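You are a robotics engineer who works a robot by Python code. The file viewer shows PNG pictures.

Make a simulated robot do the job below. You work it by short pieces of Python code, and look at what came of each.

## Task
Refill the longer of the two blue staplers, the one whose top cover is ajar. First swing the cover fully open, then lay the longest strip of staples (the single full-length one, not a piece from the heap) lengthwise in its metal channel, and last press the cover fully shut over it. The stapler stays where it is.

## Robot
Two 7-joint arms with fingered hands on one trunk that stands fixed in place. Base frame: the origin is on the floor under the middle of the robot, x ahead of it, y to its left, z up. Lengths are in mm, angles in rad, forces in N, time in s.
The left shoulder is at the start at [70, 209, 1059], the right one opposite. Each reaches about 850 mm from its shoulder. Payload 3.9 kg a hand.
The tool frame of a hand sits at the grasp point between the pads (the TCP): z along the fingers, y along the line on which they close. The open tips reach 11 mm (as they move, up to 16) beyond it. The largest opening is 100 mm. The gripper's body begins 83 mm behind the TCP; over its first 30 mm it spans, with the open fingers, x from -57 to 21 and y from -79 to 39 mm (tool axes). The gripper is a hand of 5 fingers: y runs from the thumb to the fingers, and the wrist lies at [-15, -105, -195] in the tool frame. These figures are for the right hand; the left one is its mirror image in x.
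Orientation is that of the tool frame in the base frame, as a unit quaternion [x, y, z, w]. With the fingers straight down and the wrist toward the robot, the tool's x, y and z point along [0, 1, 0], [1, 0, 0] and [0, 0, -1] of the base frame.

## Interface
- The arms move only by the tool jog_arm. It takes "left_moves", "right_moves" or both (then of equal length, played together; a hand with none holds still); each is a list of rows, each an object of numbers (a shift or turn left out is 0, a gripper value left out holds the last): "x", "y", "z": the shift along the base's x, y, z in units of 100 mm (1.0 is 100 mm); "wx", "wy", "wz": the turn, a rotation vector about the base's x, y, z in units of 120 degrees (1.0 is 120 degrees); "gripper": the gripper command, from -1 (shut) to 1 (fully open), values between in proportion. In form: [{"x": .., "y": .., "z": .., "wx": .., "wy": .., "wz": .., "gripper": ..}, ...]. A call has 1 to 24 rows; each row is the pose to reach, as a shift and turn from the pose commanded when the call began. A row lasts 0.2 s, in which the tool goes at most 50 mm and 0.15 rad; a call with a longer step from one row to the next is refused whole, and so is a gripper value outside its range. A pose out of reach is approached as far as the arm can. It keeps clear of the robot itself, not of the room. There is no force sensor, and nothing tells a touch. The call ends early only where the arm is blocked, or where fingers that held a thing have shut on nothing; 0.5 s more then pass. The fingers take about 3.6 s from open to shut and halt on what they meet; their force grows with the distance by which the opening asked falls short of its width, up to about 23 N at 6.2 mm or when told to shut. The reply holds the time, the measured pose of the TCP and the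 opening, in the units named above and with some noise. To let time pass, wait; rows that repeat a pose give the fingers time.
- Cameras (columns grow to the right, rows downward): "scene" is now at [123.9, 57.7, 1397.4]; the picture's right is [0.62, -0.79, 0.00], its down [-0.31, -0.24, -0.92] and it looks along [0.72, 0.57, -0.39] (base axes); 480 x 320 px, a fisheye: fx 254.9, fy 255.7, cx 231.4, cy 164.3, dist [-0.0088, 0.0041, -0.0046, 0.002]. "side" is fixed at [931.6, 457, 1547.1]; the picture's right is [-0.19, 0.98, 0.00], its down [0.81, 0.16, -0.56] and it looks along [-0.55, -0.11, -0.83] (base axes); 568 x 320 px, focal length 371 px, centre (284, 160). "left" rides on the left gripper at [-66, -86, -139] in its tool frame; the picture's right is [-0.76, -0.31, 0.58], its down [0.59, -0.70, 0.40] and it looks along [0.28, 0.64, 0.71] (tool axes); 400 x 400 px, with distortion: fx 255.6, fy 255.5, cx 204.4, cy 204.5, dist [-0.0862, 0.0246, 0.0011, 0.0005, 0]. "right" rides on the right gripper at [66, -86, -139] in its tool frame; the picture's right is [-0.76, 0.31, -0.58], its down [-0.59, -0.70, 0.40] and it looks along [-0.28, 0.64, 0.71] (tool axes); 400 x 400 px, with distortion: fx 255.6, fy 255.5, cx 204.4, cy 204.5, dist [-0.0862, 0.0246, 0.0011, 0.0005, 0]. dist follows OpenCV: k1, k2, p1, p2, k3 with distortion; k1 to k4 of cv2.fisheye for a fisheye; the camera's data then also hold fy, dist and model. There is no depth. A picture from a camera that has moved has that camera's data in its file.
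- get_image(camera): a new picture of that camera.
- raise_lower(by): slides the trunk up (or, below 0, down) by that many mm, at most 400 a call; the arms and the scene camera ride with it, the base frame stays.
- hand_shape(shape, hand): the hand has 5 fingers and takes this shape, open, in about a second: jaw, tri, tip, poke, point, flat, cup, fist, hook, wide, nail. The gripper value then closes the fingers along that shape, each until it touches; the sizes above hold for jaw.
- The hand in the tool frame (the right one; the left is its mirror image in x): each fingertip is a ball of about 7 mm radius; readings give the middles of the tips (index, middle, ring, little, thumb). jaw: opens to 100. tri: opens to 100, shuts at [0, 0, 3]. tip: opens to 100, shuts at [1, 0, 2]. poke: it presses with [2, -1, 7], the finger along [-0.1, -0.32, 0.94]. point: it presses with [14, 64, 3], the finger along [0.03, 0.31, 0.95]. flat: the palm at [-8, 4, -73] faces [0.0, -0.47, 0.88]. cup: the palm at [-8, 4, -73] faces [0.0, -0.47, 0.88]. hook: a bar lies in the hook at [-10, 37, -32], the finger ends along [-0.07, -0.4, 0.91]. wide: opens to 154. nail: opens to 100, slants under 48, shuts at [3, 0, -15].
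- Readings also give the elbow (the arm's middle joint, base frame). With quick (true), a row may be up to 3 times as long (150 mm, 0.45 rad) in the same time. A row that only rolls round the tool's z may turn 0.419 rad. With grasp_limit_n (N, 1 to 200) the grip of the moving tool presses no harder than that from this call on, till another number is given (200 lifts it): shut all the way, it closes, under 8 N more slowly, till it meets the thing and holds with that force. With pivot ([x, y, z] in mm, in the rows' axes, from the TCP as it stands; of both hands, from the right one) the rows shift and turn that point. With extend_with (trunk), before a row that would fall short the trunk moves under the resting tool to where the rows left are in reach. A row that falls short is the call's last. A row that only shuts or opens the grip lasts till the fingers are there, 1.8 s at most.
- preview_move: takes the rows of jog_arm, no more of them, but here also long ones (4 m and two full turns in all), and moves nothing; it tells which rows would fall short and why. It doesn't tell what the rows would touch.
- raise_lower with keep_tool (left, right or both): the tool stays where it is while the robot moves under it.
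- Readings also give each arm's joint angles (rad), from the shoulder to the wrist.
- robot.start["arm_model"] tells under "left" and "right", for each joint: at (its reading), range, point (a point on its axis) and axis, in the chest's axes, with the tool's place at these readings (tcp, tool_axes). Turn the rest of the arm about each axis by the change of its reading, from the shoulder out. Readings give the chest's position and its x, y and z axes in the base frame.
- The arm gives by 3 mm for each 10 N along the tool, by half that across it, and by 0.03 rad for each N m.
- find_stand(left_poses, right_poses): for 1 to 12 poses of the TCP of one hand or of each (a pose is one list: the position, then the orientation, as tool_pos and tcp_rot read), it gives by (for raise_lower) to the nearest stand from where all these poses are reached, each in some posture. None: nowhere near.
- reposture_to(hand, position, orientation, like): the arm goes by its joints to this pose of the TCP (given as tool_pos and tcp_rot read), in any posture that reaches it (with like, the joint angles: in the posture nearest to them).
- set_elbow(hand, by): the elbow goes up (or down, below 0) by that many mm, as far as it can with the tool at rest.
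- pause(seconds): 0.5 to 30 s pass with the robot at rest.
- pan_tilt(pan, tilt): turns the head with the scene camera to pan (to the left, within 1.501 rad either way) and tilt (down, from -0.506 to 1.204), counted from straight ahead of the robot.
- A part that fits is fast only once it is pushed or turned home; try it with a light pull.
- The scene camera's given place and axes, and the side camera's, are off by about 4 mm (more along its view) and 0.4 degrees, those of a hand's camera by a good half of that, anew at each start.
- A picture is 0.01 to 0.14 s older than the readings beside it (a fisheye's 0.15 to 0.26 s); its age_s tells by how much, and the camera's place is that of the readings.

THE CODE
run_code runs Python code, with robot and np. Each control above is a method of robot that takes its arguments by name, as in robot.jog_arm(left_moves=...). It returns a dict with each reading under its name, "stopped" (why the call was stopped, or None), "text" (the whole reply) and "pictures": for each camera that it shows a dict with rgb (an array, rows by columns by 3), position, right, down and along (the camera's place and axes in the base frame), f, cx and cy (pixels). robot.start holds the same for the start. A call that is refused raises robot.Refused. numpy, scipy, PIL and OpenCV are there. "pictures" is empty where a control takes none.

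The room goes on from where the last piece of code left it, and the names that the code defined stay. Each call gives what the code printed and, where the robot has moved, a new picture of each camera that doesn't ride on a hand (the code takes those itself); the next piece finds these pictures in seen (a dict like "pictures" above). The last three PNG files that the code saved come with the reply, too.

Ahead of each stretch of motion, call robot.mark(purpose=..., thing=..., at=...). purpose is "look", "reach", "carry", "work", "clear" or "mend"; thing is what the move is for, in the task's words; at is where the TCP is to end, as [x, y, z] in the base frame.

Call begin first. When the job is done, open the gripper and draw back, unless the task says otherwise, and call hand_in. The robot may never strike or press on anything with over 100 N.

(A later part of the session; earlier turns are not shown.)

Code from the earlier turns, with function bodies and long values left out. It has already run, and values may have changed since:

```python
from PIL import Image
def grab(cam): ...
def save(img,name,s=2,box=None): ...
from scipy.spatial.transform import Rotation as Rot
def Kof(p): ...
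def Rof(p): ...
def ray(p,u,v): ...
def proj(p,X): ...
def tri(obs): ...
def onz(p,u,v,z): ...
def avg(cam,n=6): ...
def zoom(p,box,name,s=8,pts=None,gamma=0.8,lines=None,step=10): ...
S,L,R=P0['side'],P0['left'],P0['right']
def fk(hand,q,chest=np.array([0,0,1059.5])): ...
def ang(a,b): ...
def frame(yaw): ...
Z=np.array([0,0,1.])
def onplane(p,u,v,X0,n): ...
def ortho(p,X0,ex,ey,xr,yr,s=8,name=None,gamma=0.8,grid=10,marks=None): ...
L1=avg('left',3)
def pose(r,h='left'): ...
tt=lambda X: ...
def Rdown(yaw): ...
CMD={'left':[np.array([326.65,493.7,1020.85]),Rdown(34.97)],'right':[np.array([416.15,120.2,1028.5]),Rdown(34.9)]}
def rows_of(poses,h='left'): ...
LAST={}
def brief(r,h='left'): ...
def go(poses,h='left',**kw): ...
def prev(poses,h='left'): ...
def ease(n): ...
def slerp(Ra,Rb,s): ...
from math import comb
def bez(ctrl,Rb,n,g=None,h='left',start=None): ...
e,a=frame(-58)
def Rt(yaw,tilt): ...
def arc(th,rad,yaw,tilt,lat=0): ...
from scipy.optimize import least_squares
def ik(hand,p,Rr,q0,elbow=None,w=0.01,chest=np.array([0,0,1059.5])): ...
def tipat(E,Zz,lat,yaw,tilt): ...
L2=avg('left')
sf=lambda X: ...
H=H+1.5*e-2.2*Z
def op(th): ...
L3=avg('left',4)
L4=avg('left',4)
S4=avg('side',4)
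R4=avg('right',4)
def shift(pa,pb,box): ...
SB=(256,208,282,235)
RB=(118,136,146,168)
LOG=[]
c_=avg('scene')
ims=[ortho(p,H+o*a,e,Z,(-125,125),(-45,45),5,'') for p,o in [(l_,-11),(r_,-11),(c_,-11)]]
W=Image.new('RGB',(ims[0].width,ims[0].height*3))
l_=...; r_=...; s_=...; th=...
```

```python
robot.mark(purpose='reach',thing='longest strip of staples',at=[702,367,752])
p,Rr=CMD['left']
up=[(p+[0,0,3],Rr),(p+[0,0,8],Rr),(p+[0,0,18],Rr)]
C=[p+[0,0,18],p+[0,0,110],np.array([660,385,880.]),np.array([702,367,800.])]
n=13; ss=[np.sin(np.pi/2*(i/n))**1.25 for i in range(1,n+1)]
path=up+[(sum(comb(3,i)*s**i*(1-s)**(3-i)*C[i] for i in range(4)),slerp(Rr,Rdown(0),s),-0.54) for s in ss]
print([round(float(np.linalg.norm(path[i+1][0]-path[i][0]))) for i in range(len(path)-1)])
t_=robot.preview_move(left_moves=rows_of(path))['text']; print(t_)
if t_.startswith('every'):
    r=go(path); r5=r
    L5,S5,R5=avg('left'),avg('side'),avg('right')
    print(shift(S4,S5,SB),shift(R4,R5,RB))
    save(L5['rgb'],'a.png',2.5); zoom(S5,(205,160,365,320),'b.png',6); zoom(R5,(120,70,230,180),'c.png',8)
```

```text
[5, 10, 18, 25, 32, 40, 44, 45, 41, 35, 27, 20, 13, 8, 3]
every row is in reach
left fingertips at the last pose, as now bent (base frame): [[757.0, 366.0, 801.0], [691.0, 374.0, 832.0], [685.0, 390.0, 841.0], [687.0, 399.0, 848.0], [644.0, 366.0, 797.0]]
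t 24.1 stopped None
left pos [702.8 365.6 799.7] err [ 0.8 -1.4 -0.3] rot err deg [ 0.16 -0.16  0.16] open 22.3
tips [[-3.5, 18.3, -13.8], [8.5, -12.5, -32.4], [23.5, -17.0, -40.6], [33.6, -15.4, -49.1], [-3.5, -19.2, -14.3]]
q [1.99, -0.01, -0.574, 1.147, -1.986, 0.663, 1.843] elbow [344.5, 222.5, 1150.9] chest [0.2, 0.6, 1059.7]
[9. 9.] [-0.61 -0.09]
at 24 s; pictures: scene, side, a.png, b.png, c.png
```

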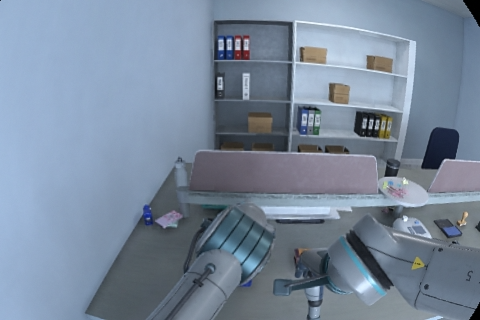

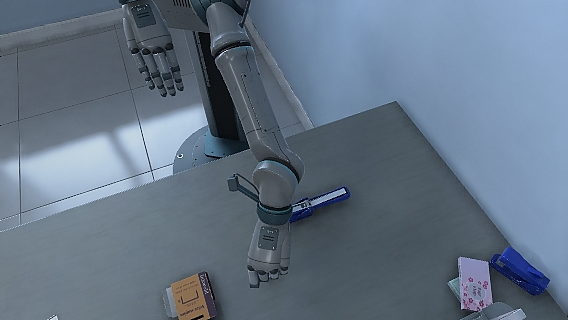

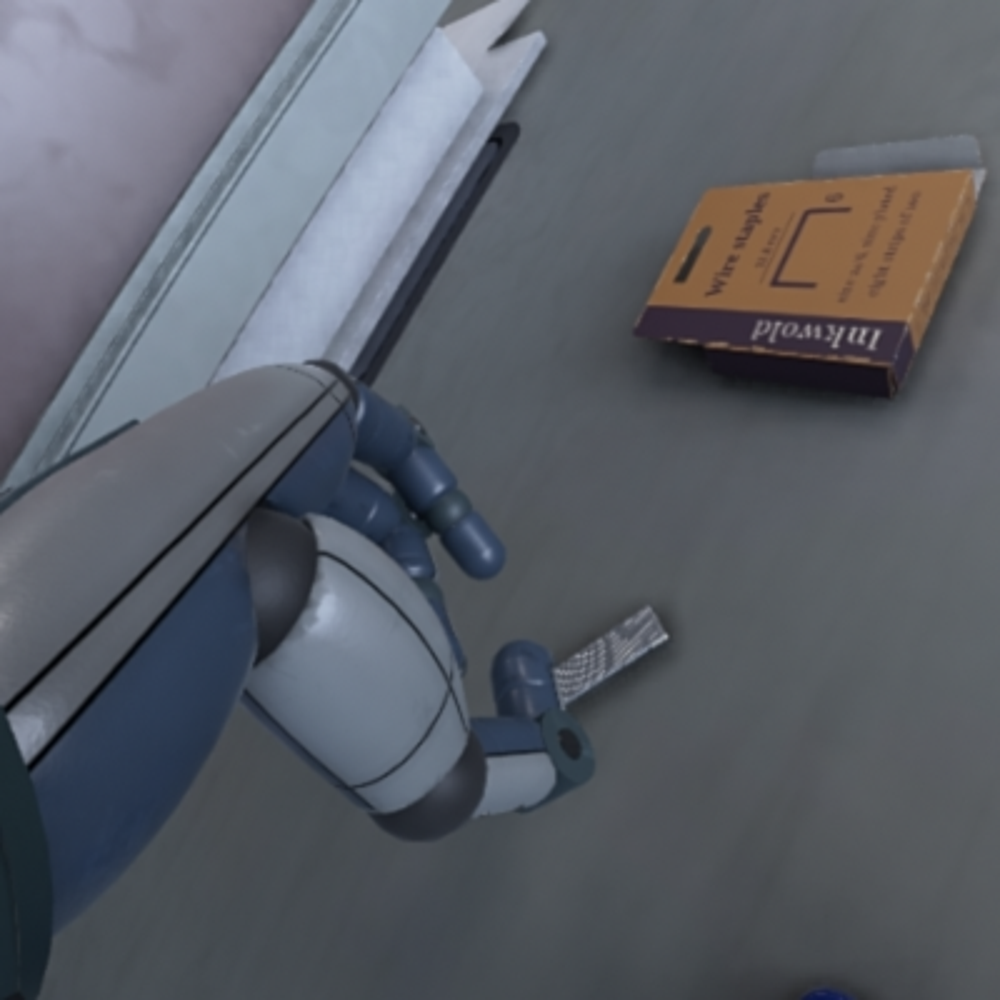

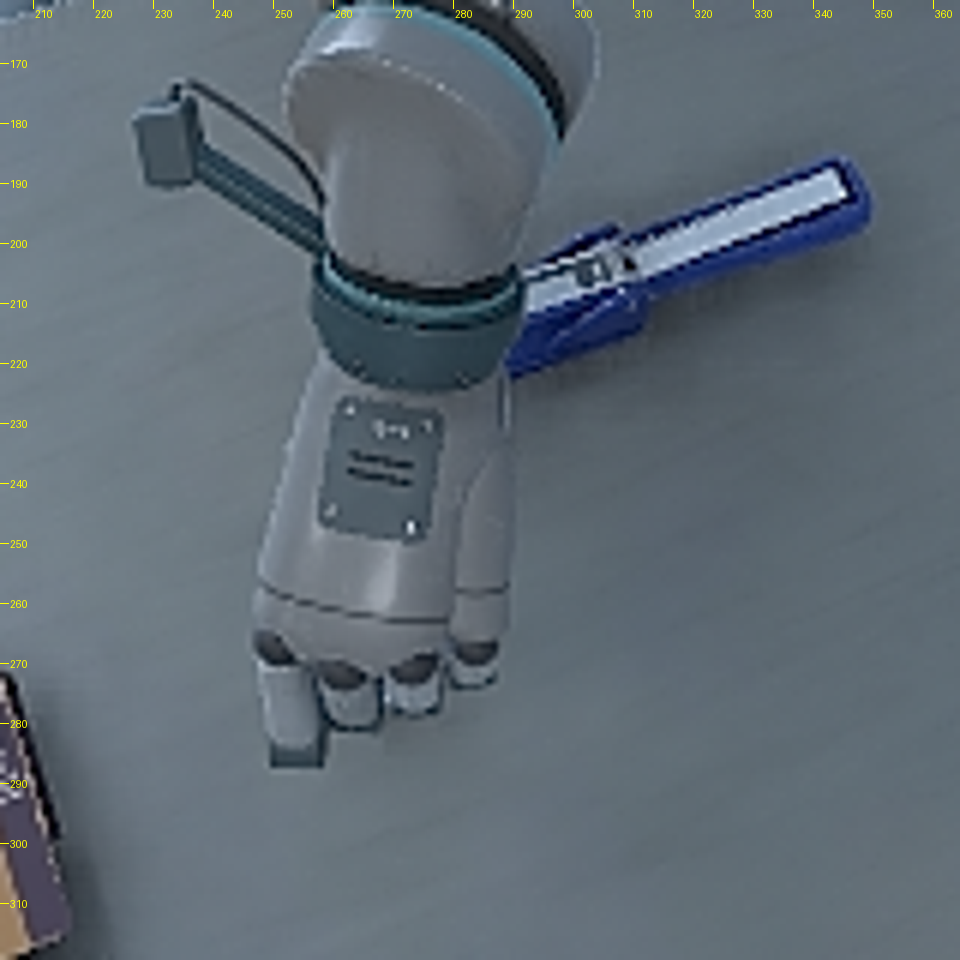

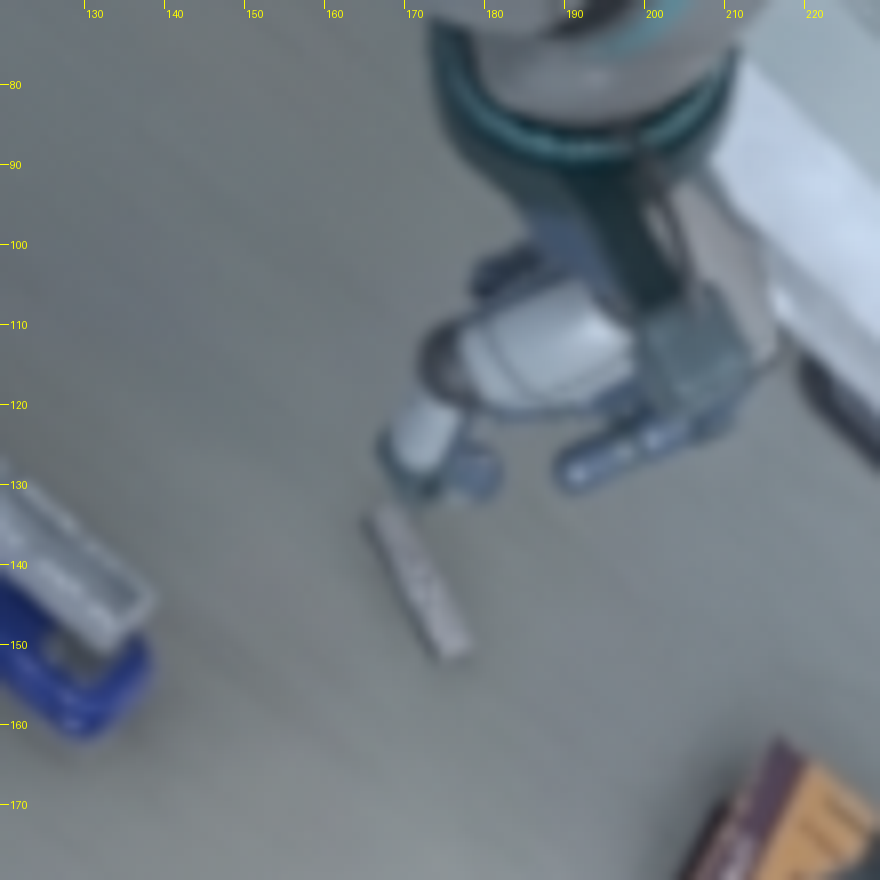

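```python
p5,R5r=pose(r5)
tips5=[p5+R5r.apply(f) for f in r5['left_fingertips']]
zoom(L5,(170,195,280,300),'a.png',10,pts=[tips5[0],tips5[4]],gamma=0.6)
views=[L,L2,L3,L4]+[LOG[i][3] for i in (2,5,8,12)]+[L5]
def sheet(views,X,half,s,name,cols=3,**kw):
    ims=[]
    for v in views:
        u=proj(v,X)[0].round().astype(int); ims.append(zoom(v,(u[0]-half,u[1]-half,u[0]+half,u[1]+half),None,s,**kw))
    W=Image.new('RGB',(ims[0].width*cols,ims[0].height*((len(ims)+cols-1)//cols)))
    for i,im in enumerate(ims): W.paste(im,((i%cols)*im.width,(i//cols)*im.height))
    W.save(name)
def rect(c,yaw,l,w):
    u,v=frame(yaw); return np.array([c+u*l/2*i+v*w/2*j for i,j in [(1,1),(1,-1),(-1,-1),(-1,1),(1,1)]])
sheet(views,np.array([702,367,759.]),34,6,'b.png',lines=[rect(np.array([702,367,759.]),90,51,12.8)])
print('mount',R5r.inv().apply(L5['position']-p5),R5r.inv().apply(Rof(L5).T))
```

```text
mount [ -66.25526436  -87.59168154 -140.43641718] [[-0.75726608 -0.3083742   0.57579188]
 [ 0.5891625  -0.70306169  0.39827581]
 [ 0.28196916  0.64088692  0.71401776]]
at 24 s; pictures: a.png, b.png
```

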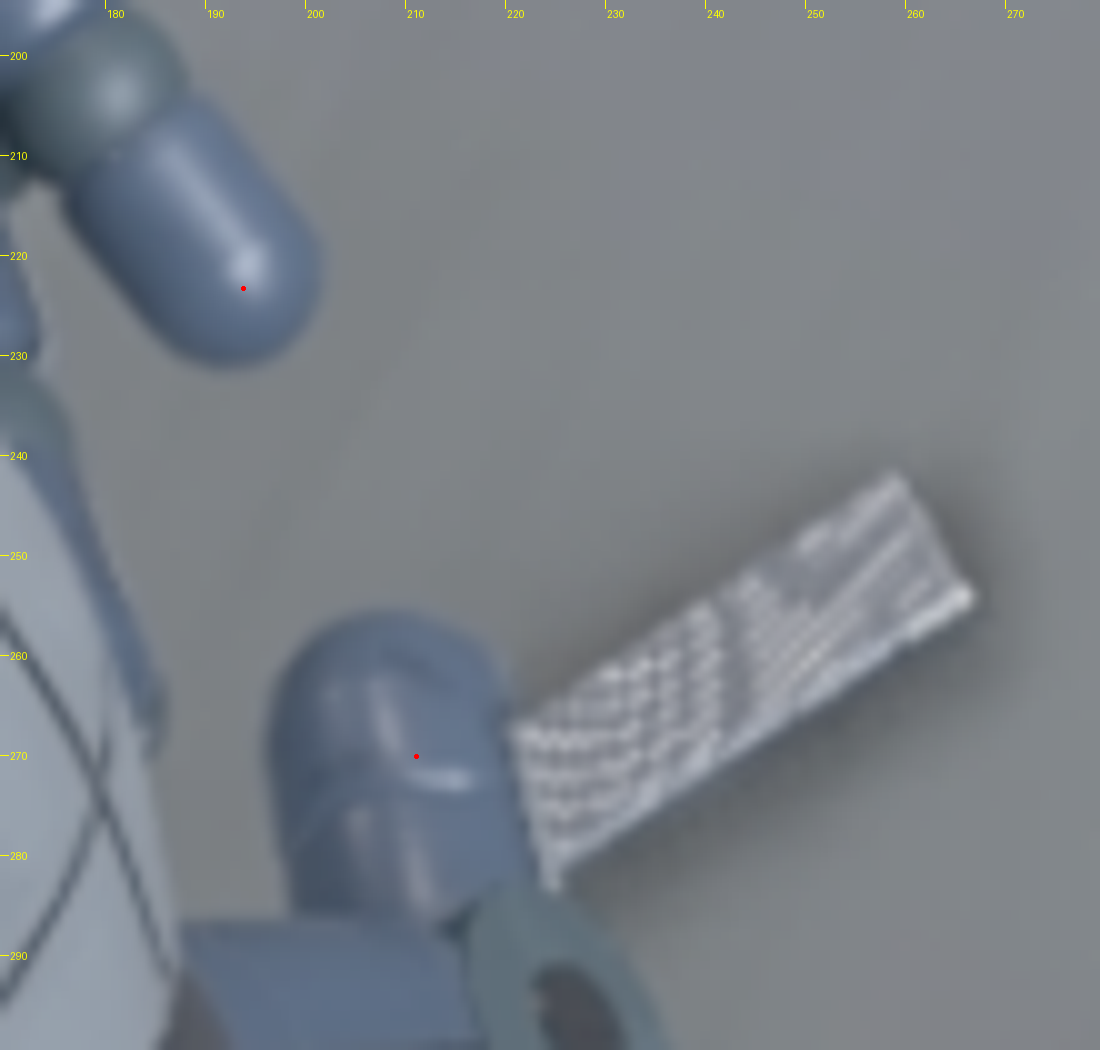

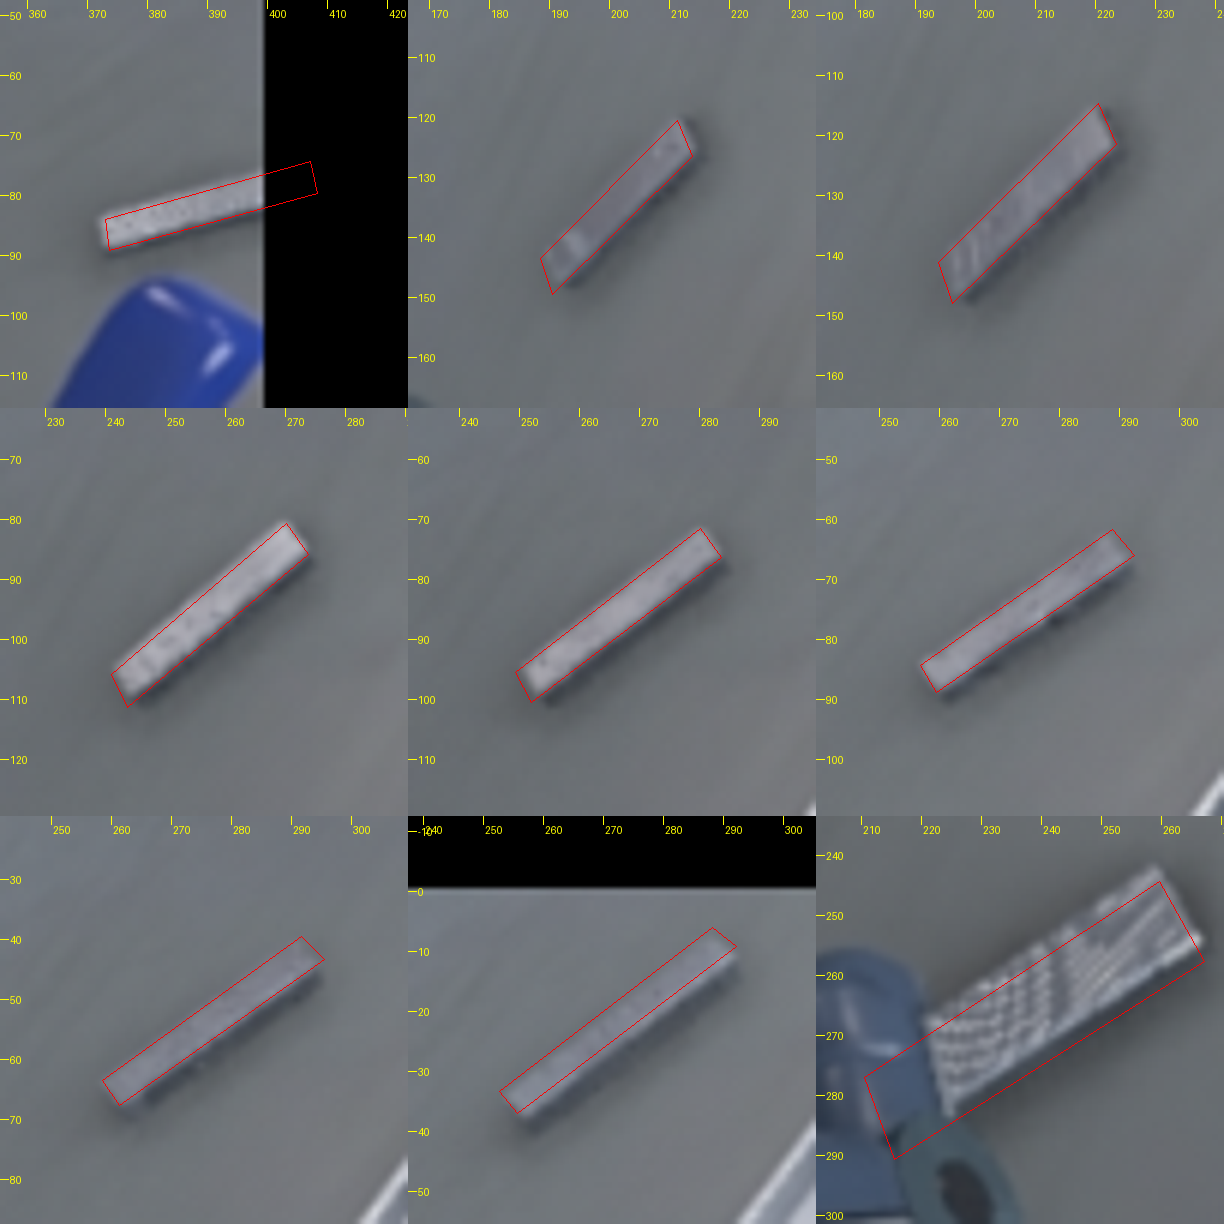

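```python
for th_,s_,r_,l_,rr in LOG:
    p,Rr=pose(rr); pc,Rc=op(th_)
    print(th_,'vs reading',Rr.inv().apply(l_['position']-p).round(1),'vs cmd',Rc.inv().apply(l_['position']-pc).round(1),Rr.inv().apply(l_['along']).round(4),Rc.inv().apply(l_['along']).round(4),r_['position'].round(1))
for i in range(5):
    q=grab('left'); print(q['position'],q['along'],q['age_s'])
print(L['position'],L1['position'],Rdown(34.97).inv().apply(L['position']-np.array([326.65,493.7,1020.85])),Rdown(34.97).inv().apply(Rof(L).T))
```

```text
98 vs reading [ -66.1  -86.5 -137.5] vs cmd [ -68.8  -86.2 -138.4] [0.2832 0.6407 0.7136] [0.2817 0.639  0.7157] [ 308.1  124.2 1167.3]
104 vs reading [ -67.   -86.3 -140. ] vs cmd [ -68.5  -86.3 -139.7] [0.2857 0.6389 0.7143] [0.2838 0.6397 0.7143] [ 307.8  124.6 1167.3]
110 vs reading [ -66.2  -84.5 -139.5] vs cmd [ -69.1  -85.9 -138.2] [0.2819 0.6414 0.7136] [0.2832 0.6432 0.7114] [ 307.8  124.5 1167.4]
116 vs reading [ -67.1  -84.8 -137.2] vs cmd [ -67.9  -85.4 -138.2] [0.2827 0.6415 0.7131] [0.2833 0.6454 0.7093] [ 307.6  125.1 1167.4]
122 vs reading [ -65.5  -86.6 -141.3] vs cmd [ -68.2  -84.9 -140.7] [0.2849 0.6393 0.7142] [0.2872 0.6375 0.7149] [ 307.9  124.6 1167.3]
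128 vs reading [ -66.5  -87.  -138. ] vs cmd [ -67.8  -85.7 -139.3] [0.2833 0.6417 0.7127] [0.2828 0.6419 0.7127] [ 307.9  124.5 1167.3]
134 vs reading [ -66.4  -86.5 -139.3] vs cmd [ -67.2  -87.3 -139. ] [0.2838 0.6404 0.7137] [0.2841 0.6426 0.7116] [ 307.8  124.6 1167.6]
140 vs reading [ -66.2  -86.4 -140.8] vs cmd [ -67.1  -87.1 -139.3] [0.2822 0.6405 0.7143] [0.2825 0.6427 0.7122] [ 307.8  124.7 1167.3]
146 vs reading [ -65.8  -84.3 -139.9] vs cmd [ -67.7  -86.9 -140. ] [0.2836 0.6388 0.7152] [0.283  0.6414 0.7131] [ 307.8  124.7 1167.3]
152 vs reading [ -67.5  -85.9 -138.9] vs cmd [ -67.5  -87.6 -139.8] [0.2823 0.6406 0.7141] [0.2826 0.6428 0.712 ] [ 307.7  124.7 1167.3]
158 vs reading [ -65.7  -85.3 -138.7] vs cmd [ -66.3  -86.9 -139.1] [0.2836 0.6389 0.7151] [0.2831 0.6415 0.713 ] [ 307.8  124.6 1167.2]
164 vs reading [ -66.6  -85.6 -140.2] vs cmd [ -67.   -87.4 -140.5] [0.2835 0.6402 0.714 ] [0.283  0.6428 0.7119] [ 307.8  124.6 1167.6]
170 vs reading [ -66.1  -86.4 -139.1] vs cmd [ -67.3  -86.6 -138.9] [0.2815 0.6413 0.7138] [0.282  0.6415 0.7134] [ 307.7  124.7 1167.3]
173 vs reading [ -67.1  -86.1 -139.6] vs cmd [ -68.   -86.6 -140.9] [0.2821 0.6404 0.7143] [0.2815 0.643  0.7122] [ 307.8  124.8 1167.3]
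[615.  298.7 939.7] [ 0.6421  0.2858 -0.7114] 0.029
[615.  298.7 939.7] [ 0.6421  0.2858 -0.7114] 0.029
[615.  298.7 939.7] [ 0.6421  0.2858 -0.7114] 0.029
[615.  298.7 939.7] [ 0.6421  0.2858 -0.7114] 0.029
[615.  298.7 939.7] [ 0.6421  0.2858 -0.7114] 0.029
[ 294.2  389.  1160.5] [ 294.2  388.9 1160.5] [ -67.19801642  -86.5997638  -139.65      ] [[-0.75646563 -0.30674923  0.5777    ]
 [ 0.58934758 -0.70268516  0.3986    ]
 [ 0.28357809  0.64193131  0.7123    ]]
at 24 s; pictures: none, as the robot has not moved
```

```python
from scipy.ndimage import map_coordinates, gaussian_filter1d
MT=np.array([-66.4,-86.0,-139.3])
_M=np.mean([pose(rr)[1].inv().as_matrix()@Rof(l_) for _,_,_,l_,rr in LOG],0); MR=Rot.from_matrix(_M)
def truepose(p):
    Rr=Rot.from_matrix(Rof(p))*MR.inv(); return p['position']-Rr.apply(MT),Rr
def corr(p,m):
    q=dict(p); Rc=Rot.from_matrix(Rof(p)).as_matrix(); q['position']=p['position']+Rc@m[:3]
    Rn=Rc@Rot.from_rotvec(np.radians(m[3:6])).as_matrix(); q['right'],q['down'],q['along']=Rn.T; return q
def gray(p):
    if 'g' not in p: p['g']=np.asarray(p['rgb'],float)[...,:2].mean(2)
    return p['g']
def measure(p,A,B,out,kind,nseg=4,rng=2.5,thr=3):
    # segment A-B, 'out' = 3D direction defining + side; kind: 'fall' (bright inside), 'rise', 'ridge'
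    res=[]; g=gray(p); ts=np.arange(-rng-1.5,rng+1.51,0.1)
    for k in range(nseg):
        s=np.linspace(k/nseg,(k+1)/nseg,14)[:,None]; X=A+(B-A)*s; uv=proj(p,X)
        if uv.min()<5 or uv[:,0].max()>g.shape[1]-6 or uv[:,1].max()>g.shape[0]-6: continue
        d=uv[-1]-uv[0]; n=np.array([-d[1],d[0]])/np.linalg.norm(d); c=proj(p,X.mean(0))[0]
        if (proj(p,X.mean(0)+out)[0]-c)@n<0: n=-n
        Q=uv[:,None,:]+ts[None,:,None]*n
        pr=map_coordinates(g,[Q[...,1],Q[...,0]],order=3).mean(0)
        sc={'fall':-gaussian_filter1d(pr,4,order=1)*10,'rise':gaussian_filter1d(pr,4,order=1)*10,'ridge':-gaussian_filter1d(pr-pr.mean(),6,order=2)*100}[kind]
        m=np.abs(ts)<=rng; i=np.argmax(np.where(m,sc,-1e9))
        if sc[i]>thr and abs(ts[i])<rng-0.15: res.append((c+n*ts[i],n,(k+.5)/nseg,sc[i]))
    return res
def edge_res(p,A,B,ms):
    if not ms: return np.zeros(0)
    s=np.array([m[2] for m in ms])[:,None]; uv=proj(p,A+(B-A)*s)
    return np.array([(uv[i]-m[0])@m[1] for i,m in enumerate(ms)])
def strip_edges(x,occl=1.0):
    c=x[:3];u,v=frame(x[3]);l=x[4]/2;w=x[5]/2
    E={'far':(c-u*(l-2)-v*w,c+u*(l-2)*occl-v*w,-v,'fall',3),'near':(c-u*(l-2)+v*w,c+u*(l-2)*occl+v*w,v,'fall',3),'front':(c-u*l-v*(w-2),c-u*l+v*(w-2),-u,'fall',1)}
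    if occl==1: E['back']=(c+u*l-v*(w-2),c+u*l+v*(w-2),u,'fall',1)
    return E
def chan_axes(x):
    u,v=frame(x[3]); u=u+Z*np.radians(x[4]); return u/np.linalg.norm(u),v
def chan_edges(x,back=True,lo=22):
    F=x[:3];u,v=chan_axes(x);w=x[5];l=x[6]
    E={'far':(F-u*(l-lo)+v*w,F-u*3+v*w,v,'ridge',4),'near':(F-u*(l-lo)-v*w,F-u*3-v*w,-v,'ridge',4),'front':(F-v*(w-2),F+v*(w-2),u,'ridge',2)}
    if back: E['back']=(F-u*l-v*(w-2),F-u*l+v*(w-5),u,'ridge',1)
    return E
LV=[LOG[i][3] for i in range(13)]
sv=[(L,1),(L2,1),(L3,1),(L4,1)]+[(v,1) for v in LV]+[(L5,0.45)]
cv_=[L4]+LV
for v in [s[0] for s in sv]: gray(v)
x0=np.r_[np.zeros(6),703.5,367,759.5,90,51,12.5, 585.8,349.3,786.5,-58.3,0,7.5,97, 0,0,0]
tipobs=[(L5,r5['left_fingertips'][0],(192.3,222.0)),(L5,r5['left_fingertips'][4],(208.7,267.6))]
def items(x):
    it=[]
    for v,o in sv: it+= [(v,E_) for E_ in strip_edges(x[6:12],o).values()]
    for v in cv_: it+=[(v,E_) for E_ in chan_edges(x[12:19],False).values()]
    y=x[12:19].copy(); y[[0,1,3]]+=x[19:22]
    for v in [L2,L3]: it+=[(v,E_) for E_ in chan_edges(y,False,45).values()]
    return it
x=x0.copy()
for rng in (3,2,1.5):
    M_=[measure(corr(v,x),*E_,rng=rng) for v,E_ in items(x)]
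    def f(x):
        cc={}
        out=[]
        for (v,E_),ms in zip(items(x),M_):
            if id(v) not in cc: cc[id(v)]=corr(v,x)
            out.append(edge_res(cc[id(v)],E_[0],E_[1],ms)/(0.1 if v is L5 else 0.25))
        for v,t_,uv in tipobs:
            p,Rr=truepose(v); out.append((proj(corr(v,x),p+Rr.apply(t_))[0]-uv)/0.8)
        out+=[x[:3]/2,x[3:6]/0.25,x[19:22]/0.5,[(x[18]-97)]]
        return np.concatenate(out)
    s=least_squares(f,x,loss='soft_l1'); x=s.x
    print(len(s.fun),np.sqrt(np.mean(s.fun**2)).round(2),x.round(2))
print('sd',np.sqrt(np.diag(np.linalg.inv(s.jac.T@s.jac))).round(2))
XB=x.copy(); print(s.fun[-14:-10],truepose(L5)[0])
```

```text
312 1.99 [ 6.2000e-01  1.5900e+00 -2.1400e+00 -9.0000e-02  1.0000e-01  8.0000e-02
  7.0297e+02  3.6621e+02  7.5569e+02  9.0180e+01  5.0120e+01  1.3150e+01
  5.8549e+02  3.4920e+02  7.8399e+02 -5.9480e+01  6.7000e-01  7.4500e+00
  9.7010e+01  2.3000e-01  1.3700e+00 -7.0000e-02]
313 1.98 [ 6.0000e-01  1.4500e+00 -2.2000e+00 -1.5000e-01  1.0000e-01  7.0000e-02
  7.0297e+02  3.6637e+02  7.5556e+02  9.0180e+01  5.0170e+01  1.3130e+01
  5.8544e+02  3.4930e+02  7.8403e+02 -5.9450e+01  6.6000e-01  7.4400e+00
  9.7000e+01  2.0000e-01  1.3100e+00 -6.0000e-02]
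309 1.89 [ 6.1000e-01  1.6800e+00 -1.2900e+00 -1.1000e-01  1.1000e-01  7.0000e-02
  7.0342e+02  3.6665e+02  7.5501e+02  9.0200e+01  5.0220e+01  1.3090e+01
  5.8575e+02  3.4967e+02  7.8351e+02 -5.9510e+01  7.4000e-01  7.4400e+00
  9.7000e+01  1.9000e-01  1.3600e+00 -3.0000e-02]
sd [0.51 0.66 1.17 0.1  0.06 0.04 0.65 0.63 0.85 0.24 0.23 0.08 0.63 0.71
 0.77 0.75 0.88 0.05 1.   0.34 0.58 0.35]
[-0.01709943 -0.8783288   0.97971196  0.53051551] [701.31562076 365.53333393 800.80302707]
at 24 s; pictures: none, as the robot has not moved
```

```python
np.set_printoptions(suppress=True,linewidth=160)
allv=[s_[0] for s_ in sv]; idx={id(v):i for i,v in enumerate(allv)}
def camx(v,x):
    q=corr(v,x); i=22+3*idx[id(v)]; q['position']=q['position']+x[i:i+3]; return q
x=np.r_[XB,np.zeros(3*len(allv))]
for rng in (2.5,1.5):
    M_=[measure(camx(v,x),*E_,rng=rng) for v,E_ in items(x)]
    def f(x):
        cc={id(v):camx(v,x) for v in allv}; out=[]
        for (v,E_),ms in zip(items(x),M_):
            out.append(edge_res(cc[id(v)],E_[0],E_[1],ms)/(0.12 if E_[3]=='ridge' else 0.25))
        for v,t_,uv in tipobs:
            p,Rr=truepose(v); out.append((proj(corr(v,x),p+Rr.apply(t_))[0]-uv)/0.8)
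        out+=[x[:3]/2,x[3:6]/0.25,x[19:22]/0.5,[(x[18]-97),x[16]/0.2],x[22:]/0.4]
        return np.concatenate(out)
    s=least_squares(f,x,loss='soft_l1',max_nfev=12); x=s.x
    print(len(s.fun),np.sqrt(np.mean(s.fun**2)).round(2),x[:22].round(2))
print('sd',np.sqrt(np.diag(np.linalg.inv(s.jac.T@s.jac)))[:22].round(2))
print(x[22:].reshape(-1,3).round(2)); XC=x.copy()
```

```text
368 0.68 [  0.74   1.58  -1.29  -0.11   0.1    0.05 703.3  366.58 755.06  90.14  50.17  13.28 585.77 349.74 783.61 -58.85  -0.07   7.4   97.01  -0.01   0.49   0.17]
368 0.68 [  0.92   1.24  -2.52  -0.13   0.07   0.07 702.78 365.99 755.96  90.08  50.15  13.28 585.14 349.13 784.63 -58.86  -0.07   7.4   97.     0.05  -0.09   0.13]
sd [0.53 0.75 1.86 0.14 0.11 0.08 0.96 0.89 1.31 0.33 0.16 0.12 0.9  0.92 1.29 0.19 0.18 0.02 1.   0.22 0.3  0.18]
[[-0.15 -0.01 -0.16]
 [-0.36  0.02 -0.07]
 [ 0.18 -1.35 -0.34]
 [ 0.16  0.5  -0.4 ]
 [ 0.25 -0.25  2.03]
 [ 0.19  0.03  0.32]
 [ 0.03  0.94  0.03]
 [-0.44  0.38 -0.15]
 [-0.43 -0.53 -0.56]
 [-0.01 -0.14  0.1 ]
 [ 0.29 -0.24  0.28]
 [-0.04 -0.2  -0.39]
 [-0.37 -0.12  0.02]
 [ 0.36  0.52  0.08]
 [ 0.13 -0.61  0.6 ]
 [-0.13  0.15 -0.64]
 [ 0.15  0.63  0.71]
 [-0.05  0.09  0.07]]
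at 24 s; pictures: none, as the robot has not moved
```

```python
robot.mark(purpose='reach',thing='longest strip of staples',at=[703.4,369.8,744])
r6=go(bez([[704.1,371.3,775],[704.1,371.3,747.5]],Rdown(0),6))
L6=avg('left'); print(truepose(L6)[0],np.degrees((truepose(L6)[1]*Rdown(0).inv()).as_rotvec()))
MC=XC[:6].copy()
def box_lines(c,yaw,l,w,h):
    t=rect(c,yaw,l,w); return [t,t-Z*h]
p6,R6=truepose(L6); tp=[p6+R6.apply(r6['left_fingertips'][i]) for i in (0,4)]; print(tp)
zoom(corr(L6,MC),(165,195,275,300),'a.png',10,pts=tp,gamma=0.6,lines=[rect(XC[6:9],XC[9],50,12.8)])
zoom(L6,(165,195,275,300),'b.png',10,gamma=0.6)
```

```text
t 25.6 stopped None
left pos [703.3 370.7 748.2] err [-0.8 -0.6  0.7] rot err deg [ 0.16 -0.    0.16] open 22.3
tips [[-3.5, 18.3, -13.8], [8.5, -12.5, -32.4], [23.5, -17.0, -40.6], [33.6, -15.4, -49.1], [-3.5, -19.2, -14.3]]
q [1.883, 0.054, -0.506, 1.068, -1.944, 0.585, 1.805] elbow [354.4, 239.4, 1122.0] chest [0.0, 0.2, 1057.8]
[703.4973274  370.71304397 747.3198291 ] [ 0.14326072 -0.1020079   0.04334966]
[array([721.77539297, 367.19234647, 761.14361325]), array([684.27457342, 367.16280718, 761.57681153])]
at 26 s; pictures: scene, side, a.png, b.png
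```

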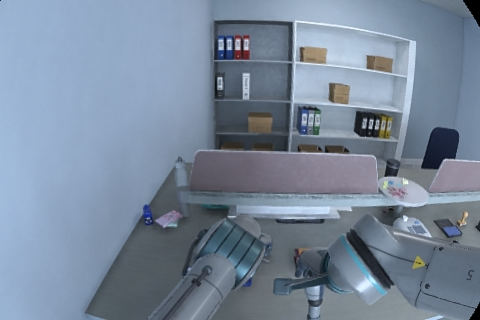

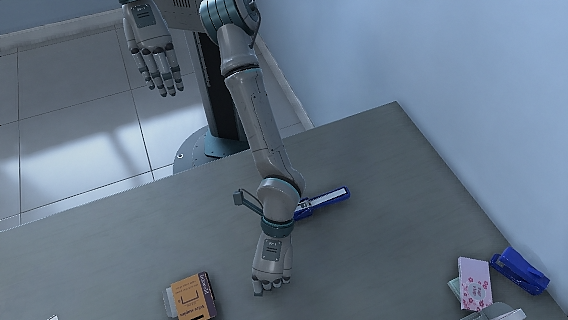

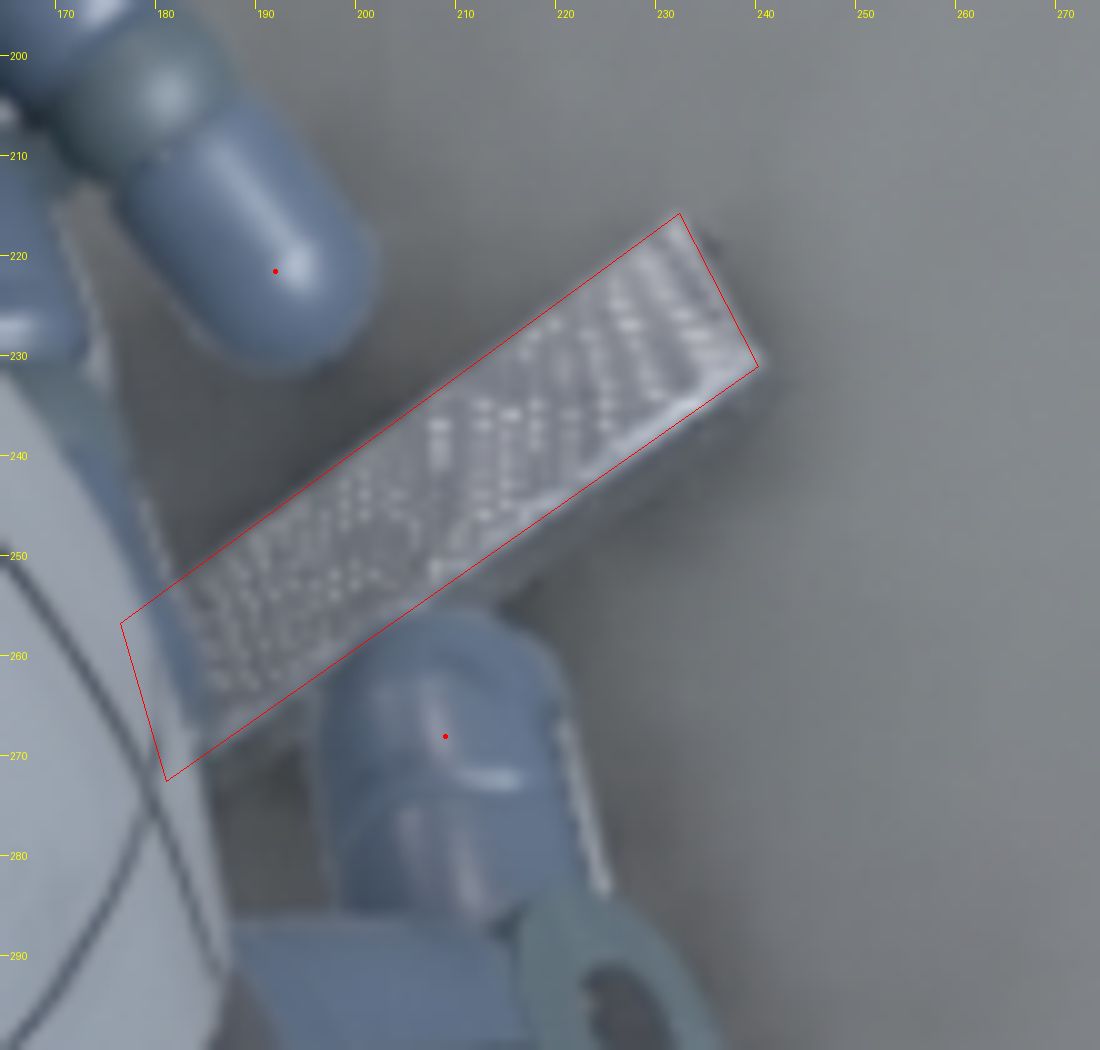

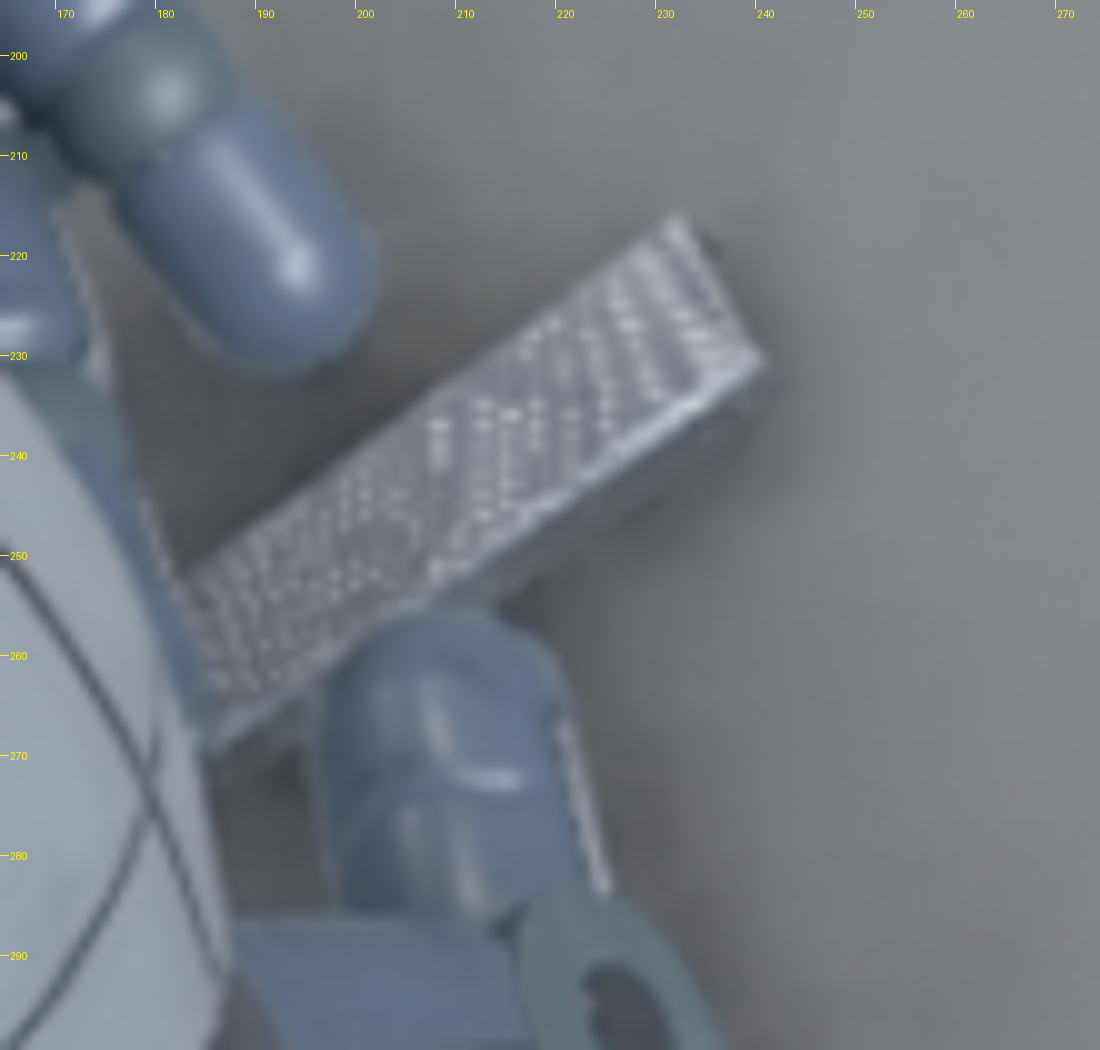

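```python
r7=go([(np.array([704.1,371.0,745.0]),Rdown(0)),(np.array([704.1,371.0,743.0]),Rdown(0))])
L7=avg('left'); print(truepose(L7)[0],np.degrees((truepose(L7)[1]*Rdown(0).inv()).as_rotvec()))
print('idx',shift(L6,L7,(180,205,200,228)),'thumb',shift(L6,L7,(199,260,219,283)),'box',shift(L6,L7,(260,40,330,90)), 'strip',shift(L6,L7,(215,208,248,245)))
p7,R7=truepose(L7); tp=[p7+R7.apply(r7['left_fingertips'][i]) for i in (0,4)]; print(tp)
zoom(corr(L7,MC),(165,195,275,300),'a.png',10,pts=tp,gamma=0.6,lines=[rect(XC[6:9],XC[9],50,12.8)])
```

```text
t 26.2 stopped None
left pos [703.2 369.7 745.2] err [-0.9 -1.3  2.2] rot err deg [ 0.16 -0.16  0.16] open 22.3
tips [[-3.5, 18.3, -13.8], [8.5, -12.5, -32.4], [23.5, -17.0, -40.6], [33.6, -15.4, -49.1], [-3.5, -19.2, -14.3]]
q [1.874, 0.058, -0.501, 1.063, -1.936, 0.579, 1.799] elbow [350.3, 238.0, 1118.9] chest [-0.1, 0.1, 1057.8]
[703.2479689  370.44783006 744.51614236] [ 0.09137635 -0.20610662  0.21687989]
idx [-0.05  0.04] thumb [-0.03 -0.  ] box [-1.74 -4.16] strip [-2.51 -2.6 ]
[array([721.5113778 , 366.99497482, 758.3763619 ]), array([684.01009198, 366.85233473, 758.74134905])]
at 26 s; pictures: scene, side, a.png
```

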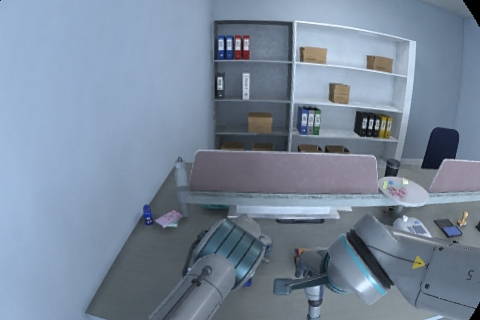

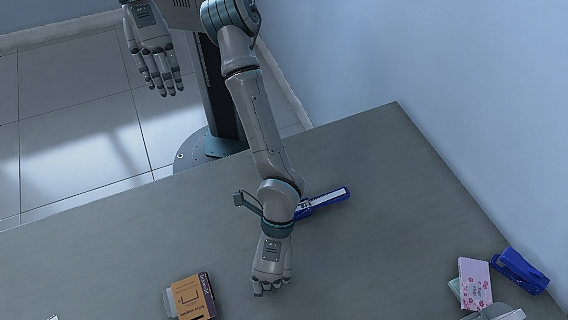

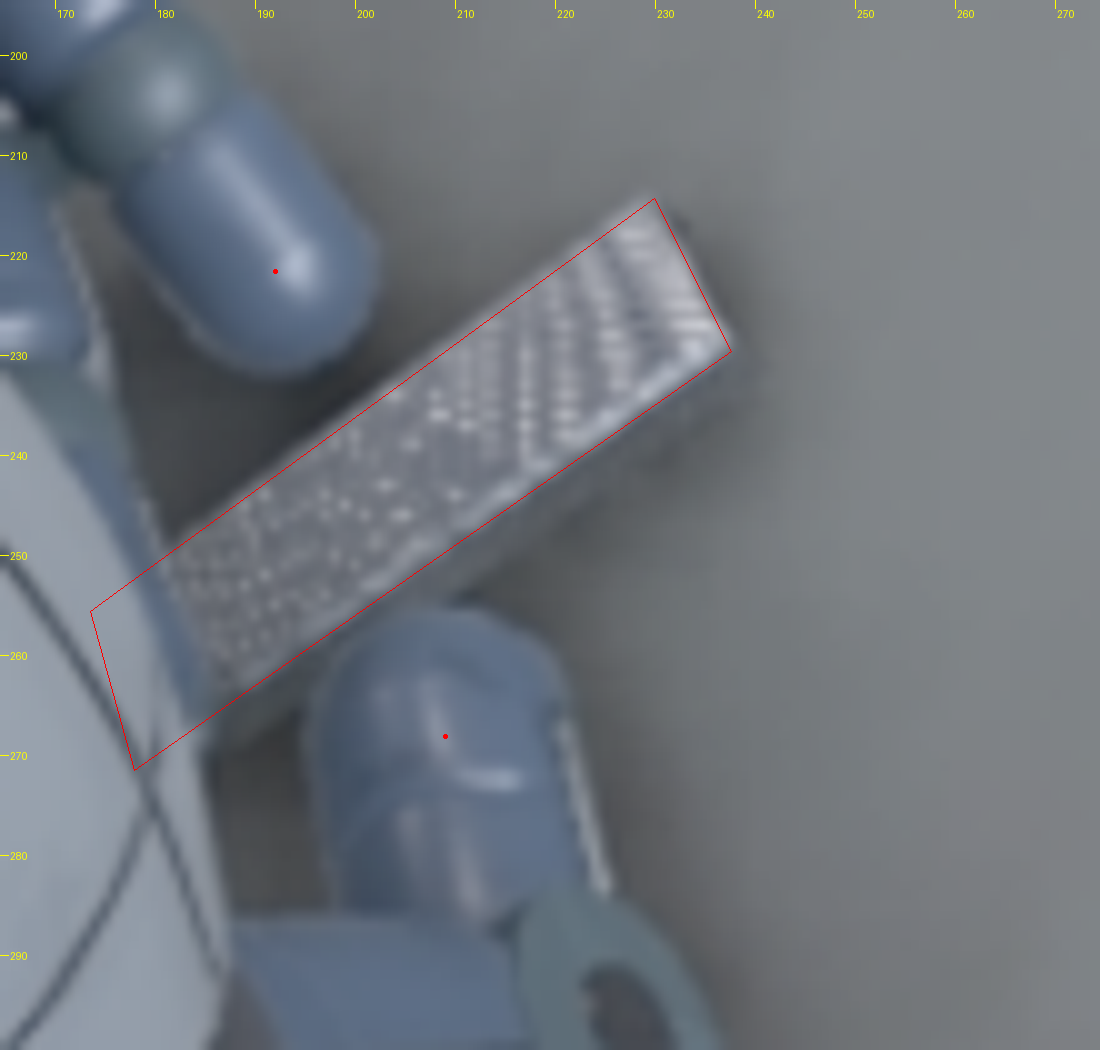

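```python
r8=go([(np.array([704.1,371.0,741.5]),Rdown(0))])
L8=avg('left'); print(truepose(L8)[0],np.degrees((truepose(L8)[1]*Rdown(0).inv()).as_rotvec()))
print('idx',shift(L7,L8,(180,205,200,228)),'thumb',shift(L7,L8,(199,260,219,283)),'box',shift(L7,L8,(260,40,330,90)), 'strip',shift(L7,L8,(215,208,248,245)))
p8,R8=truepose(L8); tp=[p8+R8.apply(r8['left_fingertips'][i]) for i in (0,4)]; print(tp)
zoom(corr(L8,MC),(165,195,275,300),'a.png',10,pts=tp,gamma=0.6,lines=[rect(XC[6:9],XC[9],50,12.8)])
```

```text
t 26.7 stopped None
left pos [703.5 369.6 744.7] err [-0.6 -1.4  3.2] rot err deg [ 0.08 -0.24  0.16] open 22.4
tips [[-3.3, 17.9, -13.7], [8.5, -12.5, -32.4], [23.5, -17.0, -40.6], [33.6, -15.4, -49.1], [-3.5, -19.2, -14.3]]
q [1.871, 0.059, -0.499, 1.059, -1.934, 0.576, 1.798] elbow [350.9, 238.5, 1120.1] chest [-0.5, -0.1, 1057.8]
[703.34854638 371.38096786 744.05689648] [ 0.14751637 -0.25595799  0.14820605]
idx [-0.2   0.09] thumb [0. 0.] box [-0.18 -0.33] strip [-0.24 -0.12]
[array([721.19570668, 368.09183666, 757.82826115]), array([684.09404111, 367.79453767, 758.2618796 ])]
at 27 s; pictures: scene, side, a.png
```

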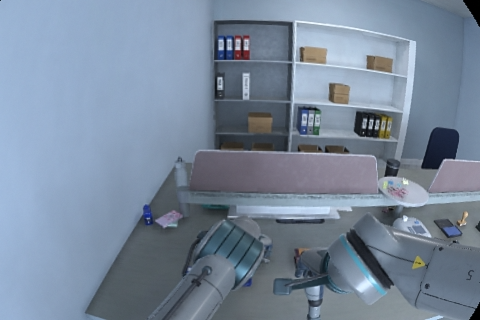

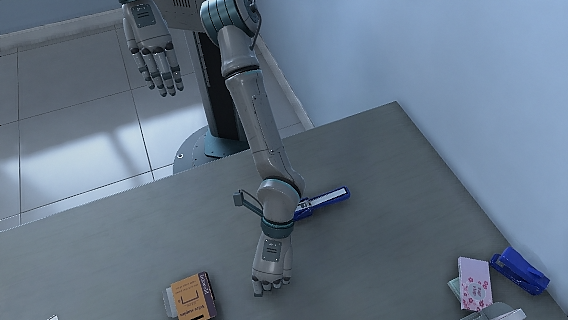

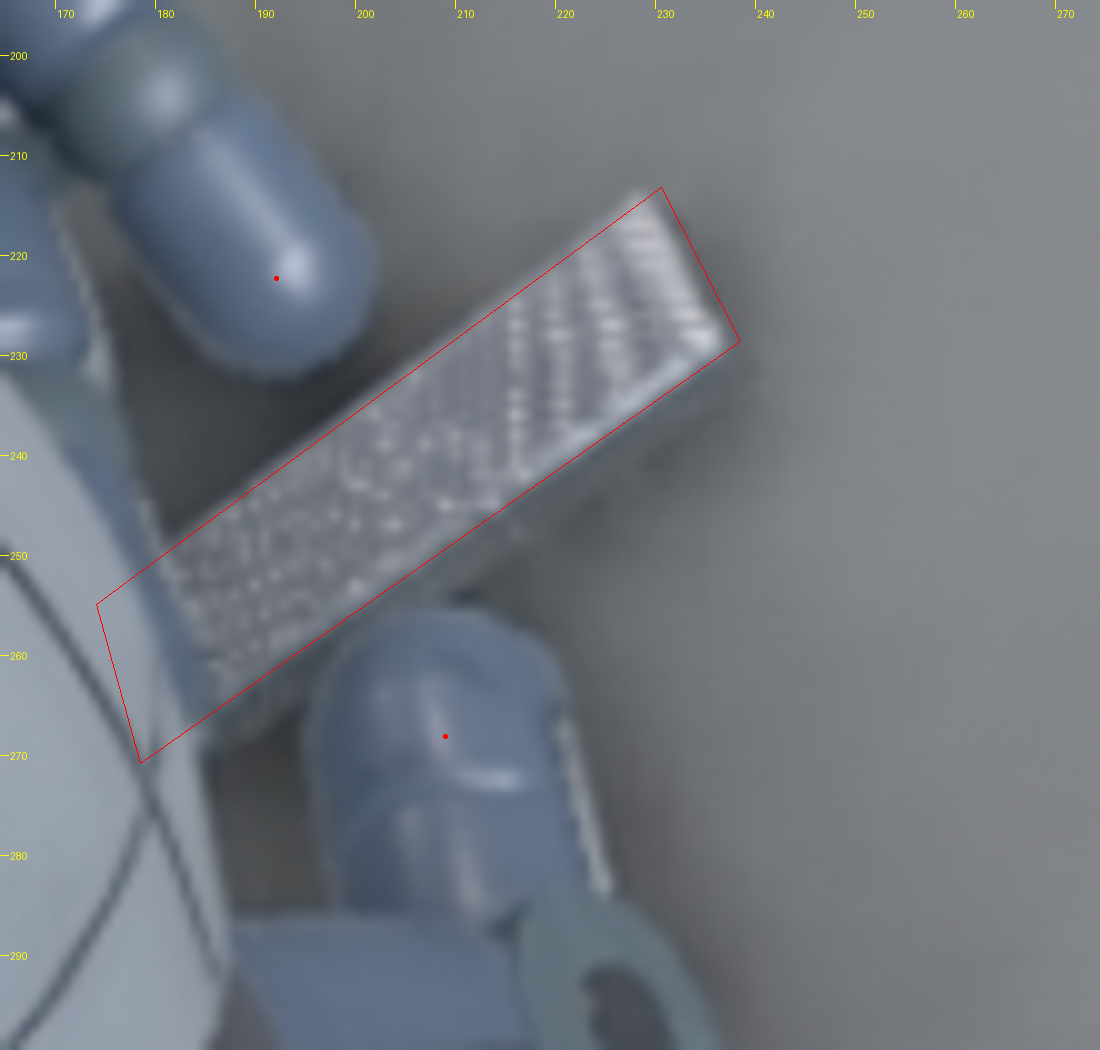

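```python
pg=np.array([704.1,371.0,743.2])
r9=go([(pg,Rdown(0),-1),(pg,Rdown(0),-1)],grasp_limit_n=5)
L9=avg('left'); print(truepose(L9)[0])
print('box',shift(L8,L9,(260,40,330,90)), 'strip',shift(L8,L9,(215,208,248,245)))
p9,R9=truepose(L9); tp=[p9+R9.apply(r9['left_fingertips'][i]) for i in (0,4)]; print(tp)
zoom(corr(L9,MC),(165,195,275,300),'a.png',10,pts=tp,gamma=0.6,lines=[rect(XC[6:9],XC[9],50,12.8)])
```

```text
t 27.6 stopped None
left pos [704.1 370.3 743.4] err [ 0.  -0.7  0.2] rot err deg [0.16 0.   0.16] open 9.2
tips [[-4.1, 11.0, -15.4], [8.5, -12.5, -32.4], [23.5, -17.0, -40.6], [33.6, -15.4, -49.1], [-2.7, -13.8, -14.8]]
q [1.871, 0.058, -0.503, 1.059, -1.937, 0.579, 1.801] elbow [350.9, 238.5, 1120.1] chest [-0.2, 0.0, 1057.8]
[704.16581554 371.3104709  743.33337744]
box [-0.5 -0.4] strip [0.26 1.7 ]
[array([715.14513489, 367.22623003, 758.75231135]), array([690.34117094, 368.52663159, 758.09479473])]
at 28 s; pictures: scene, side, a.png
```

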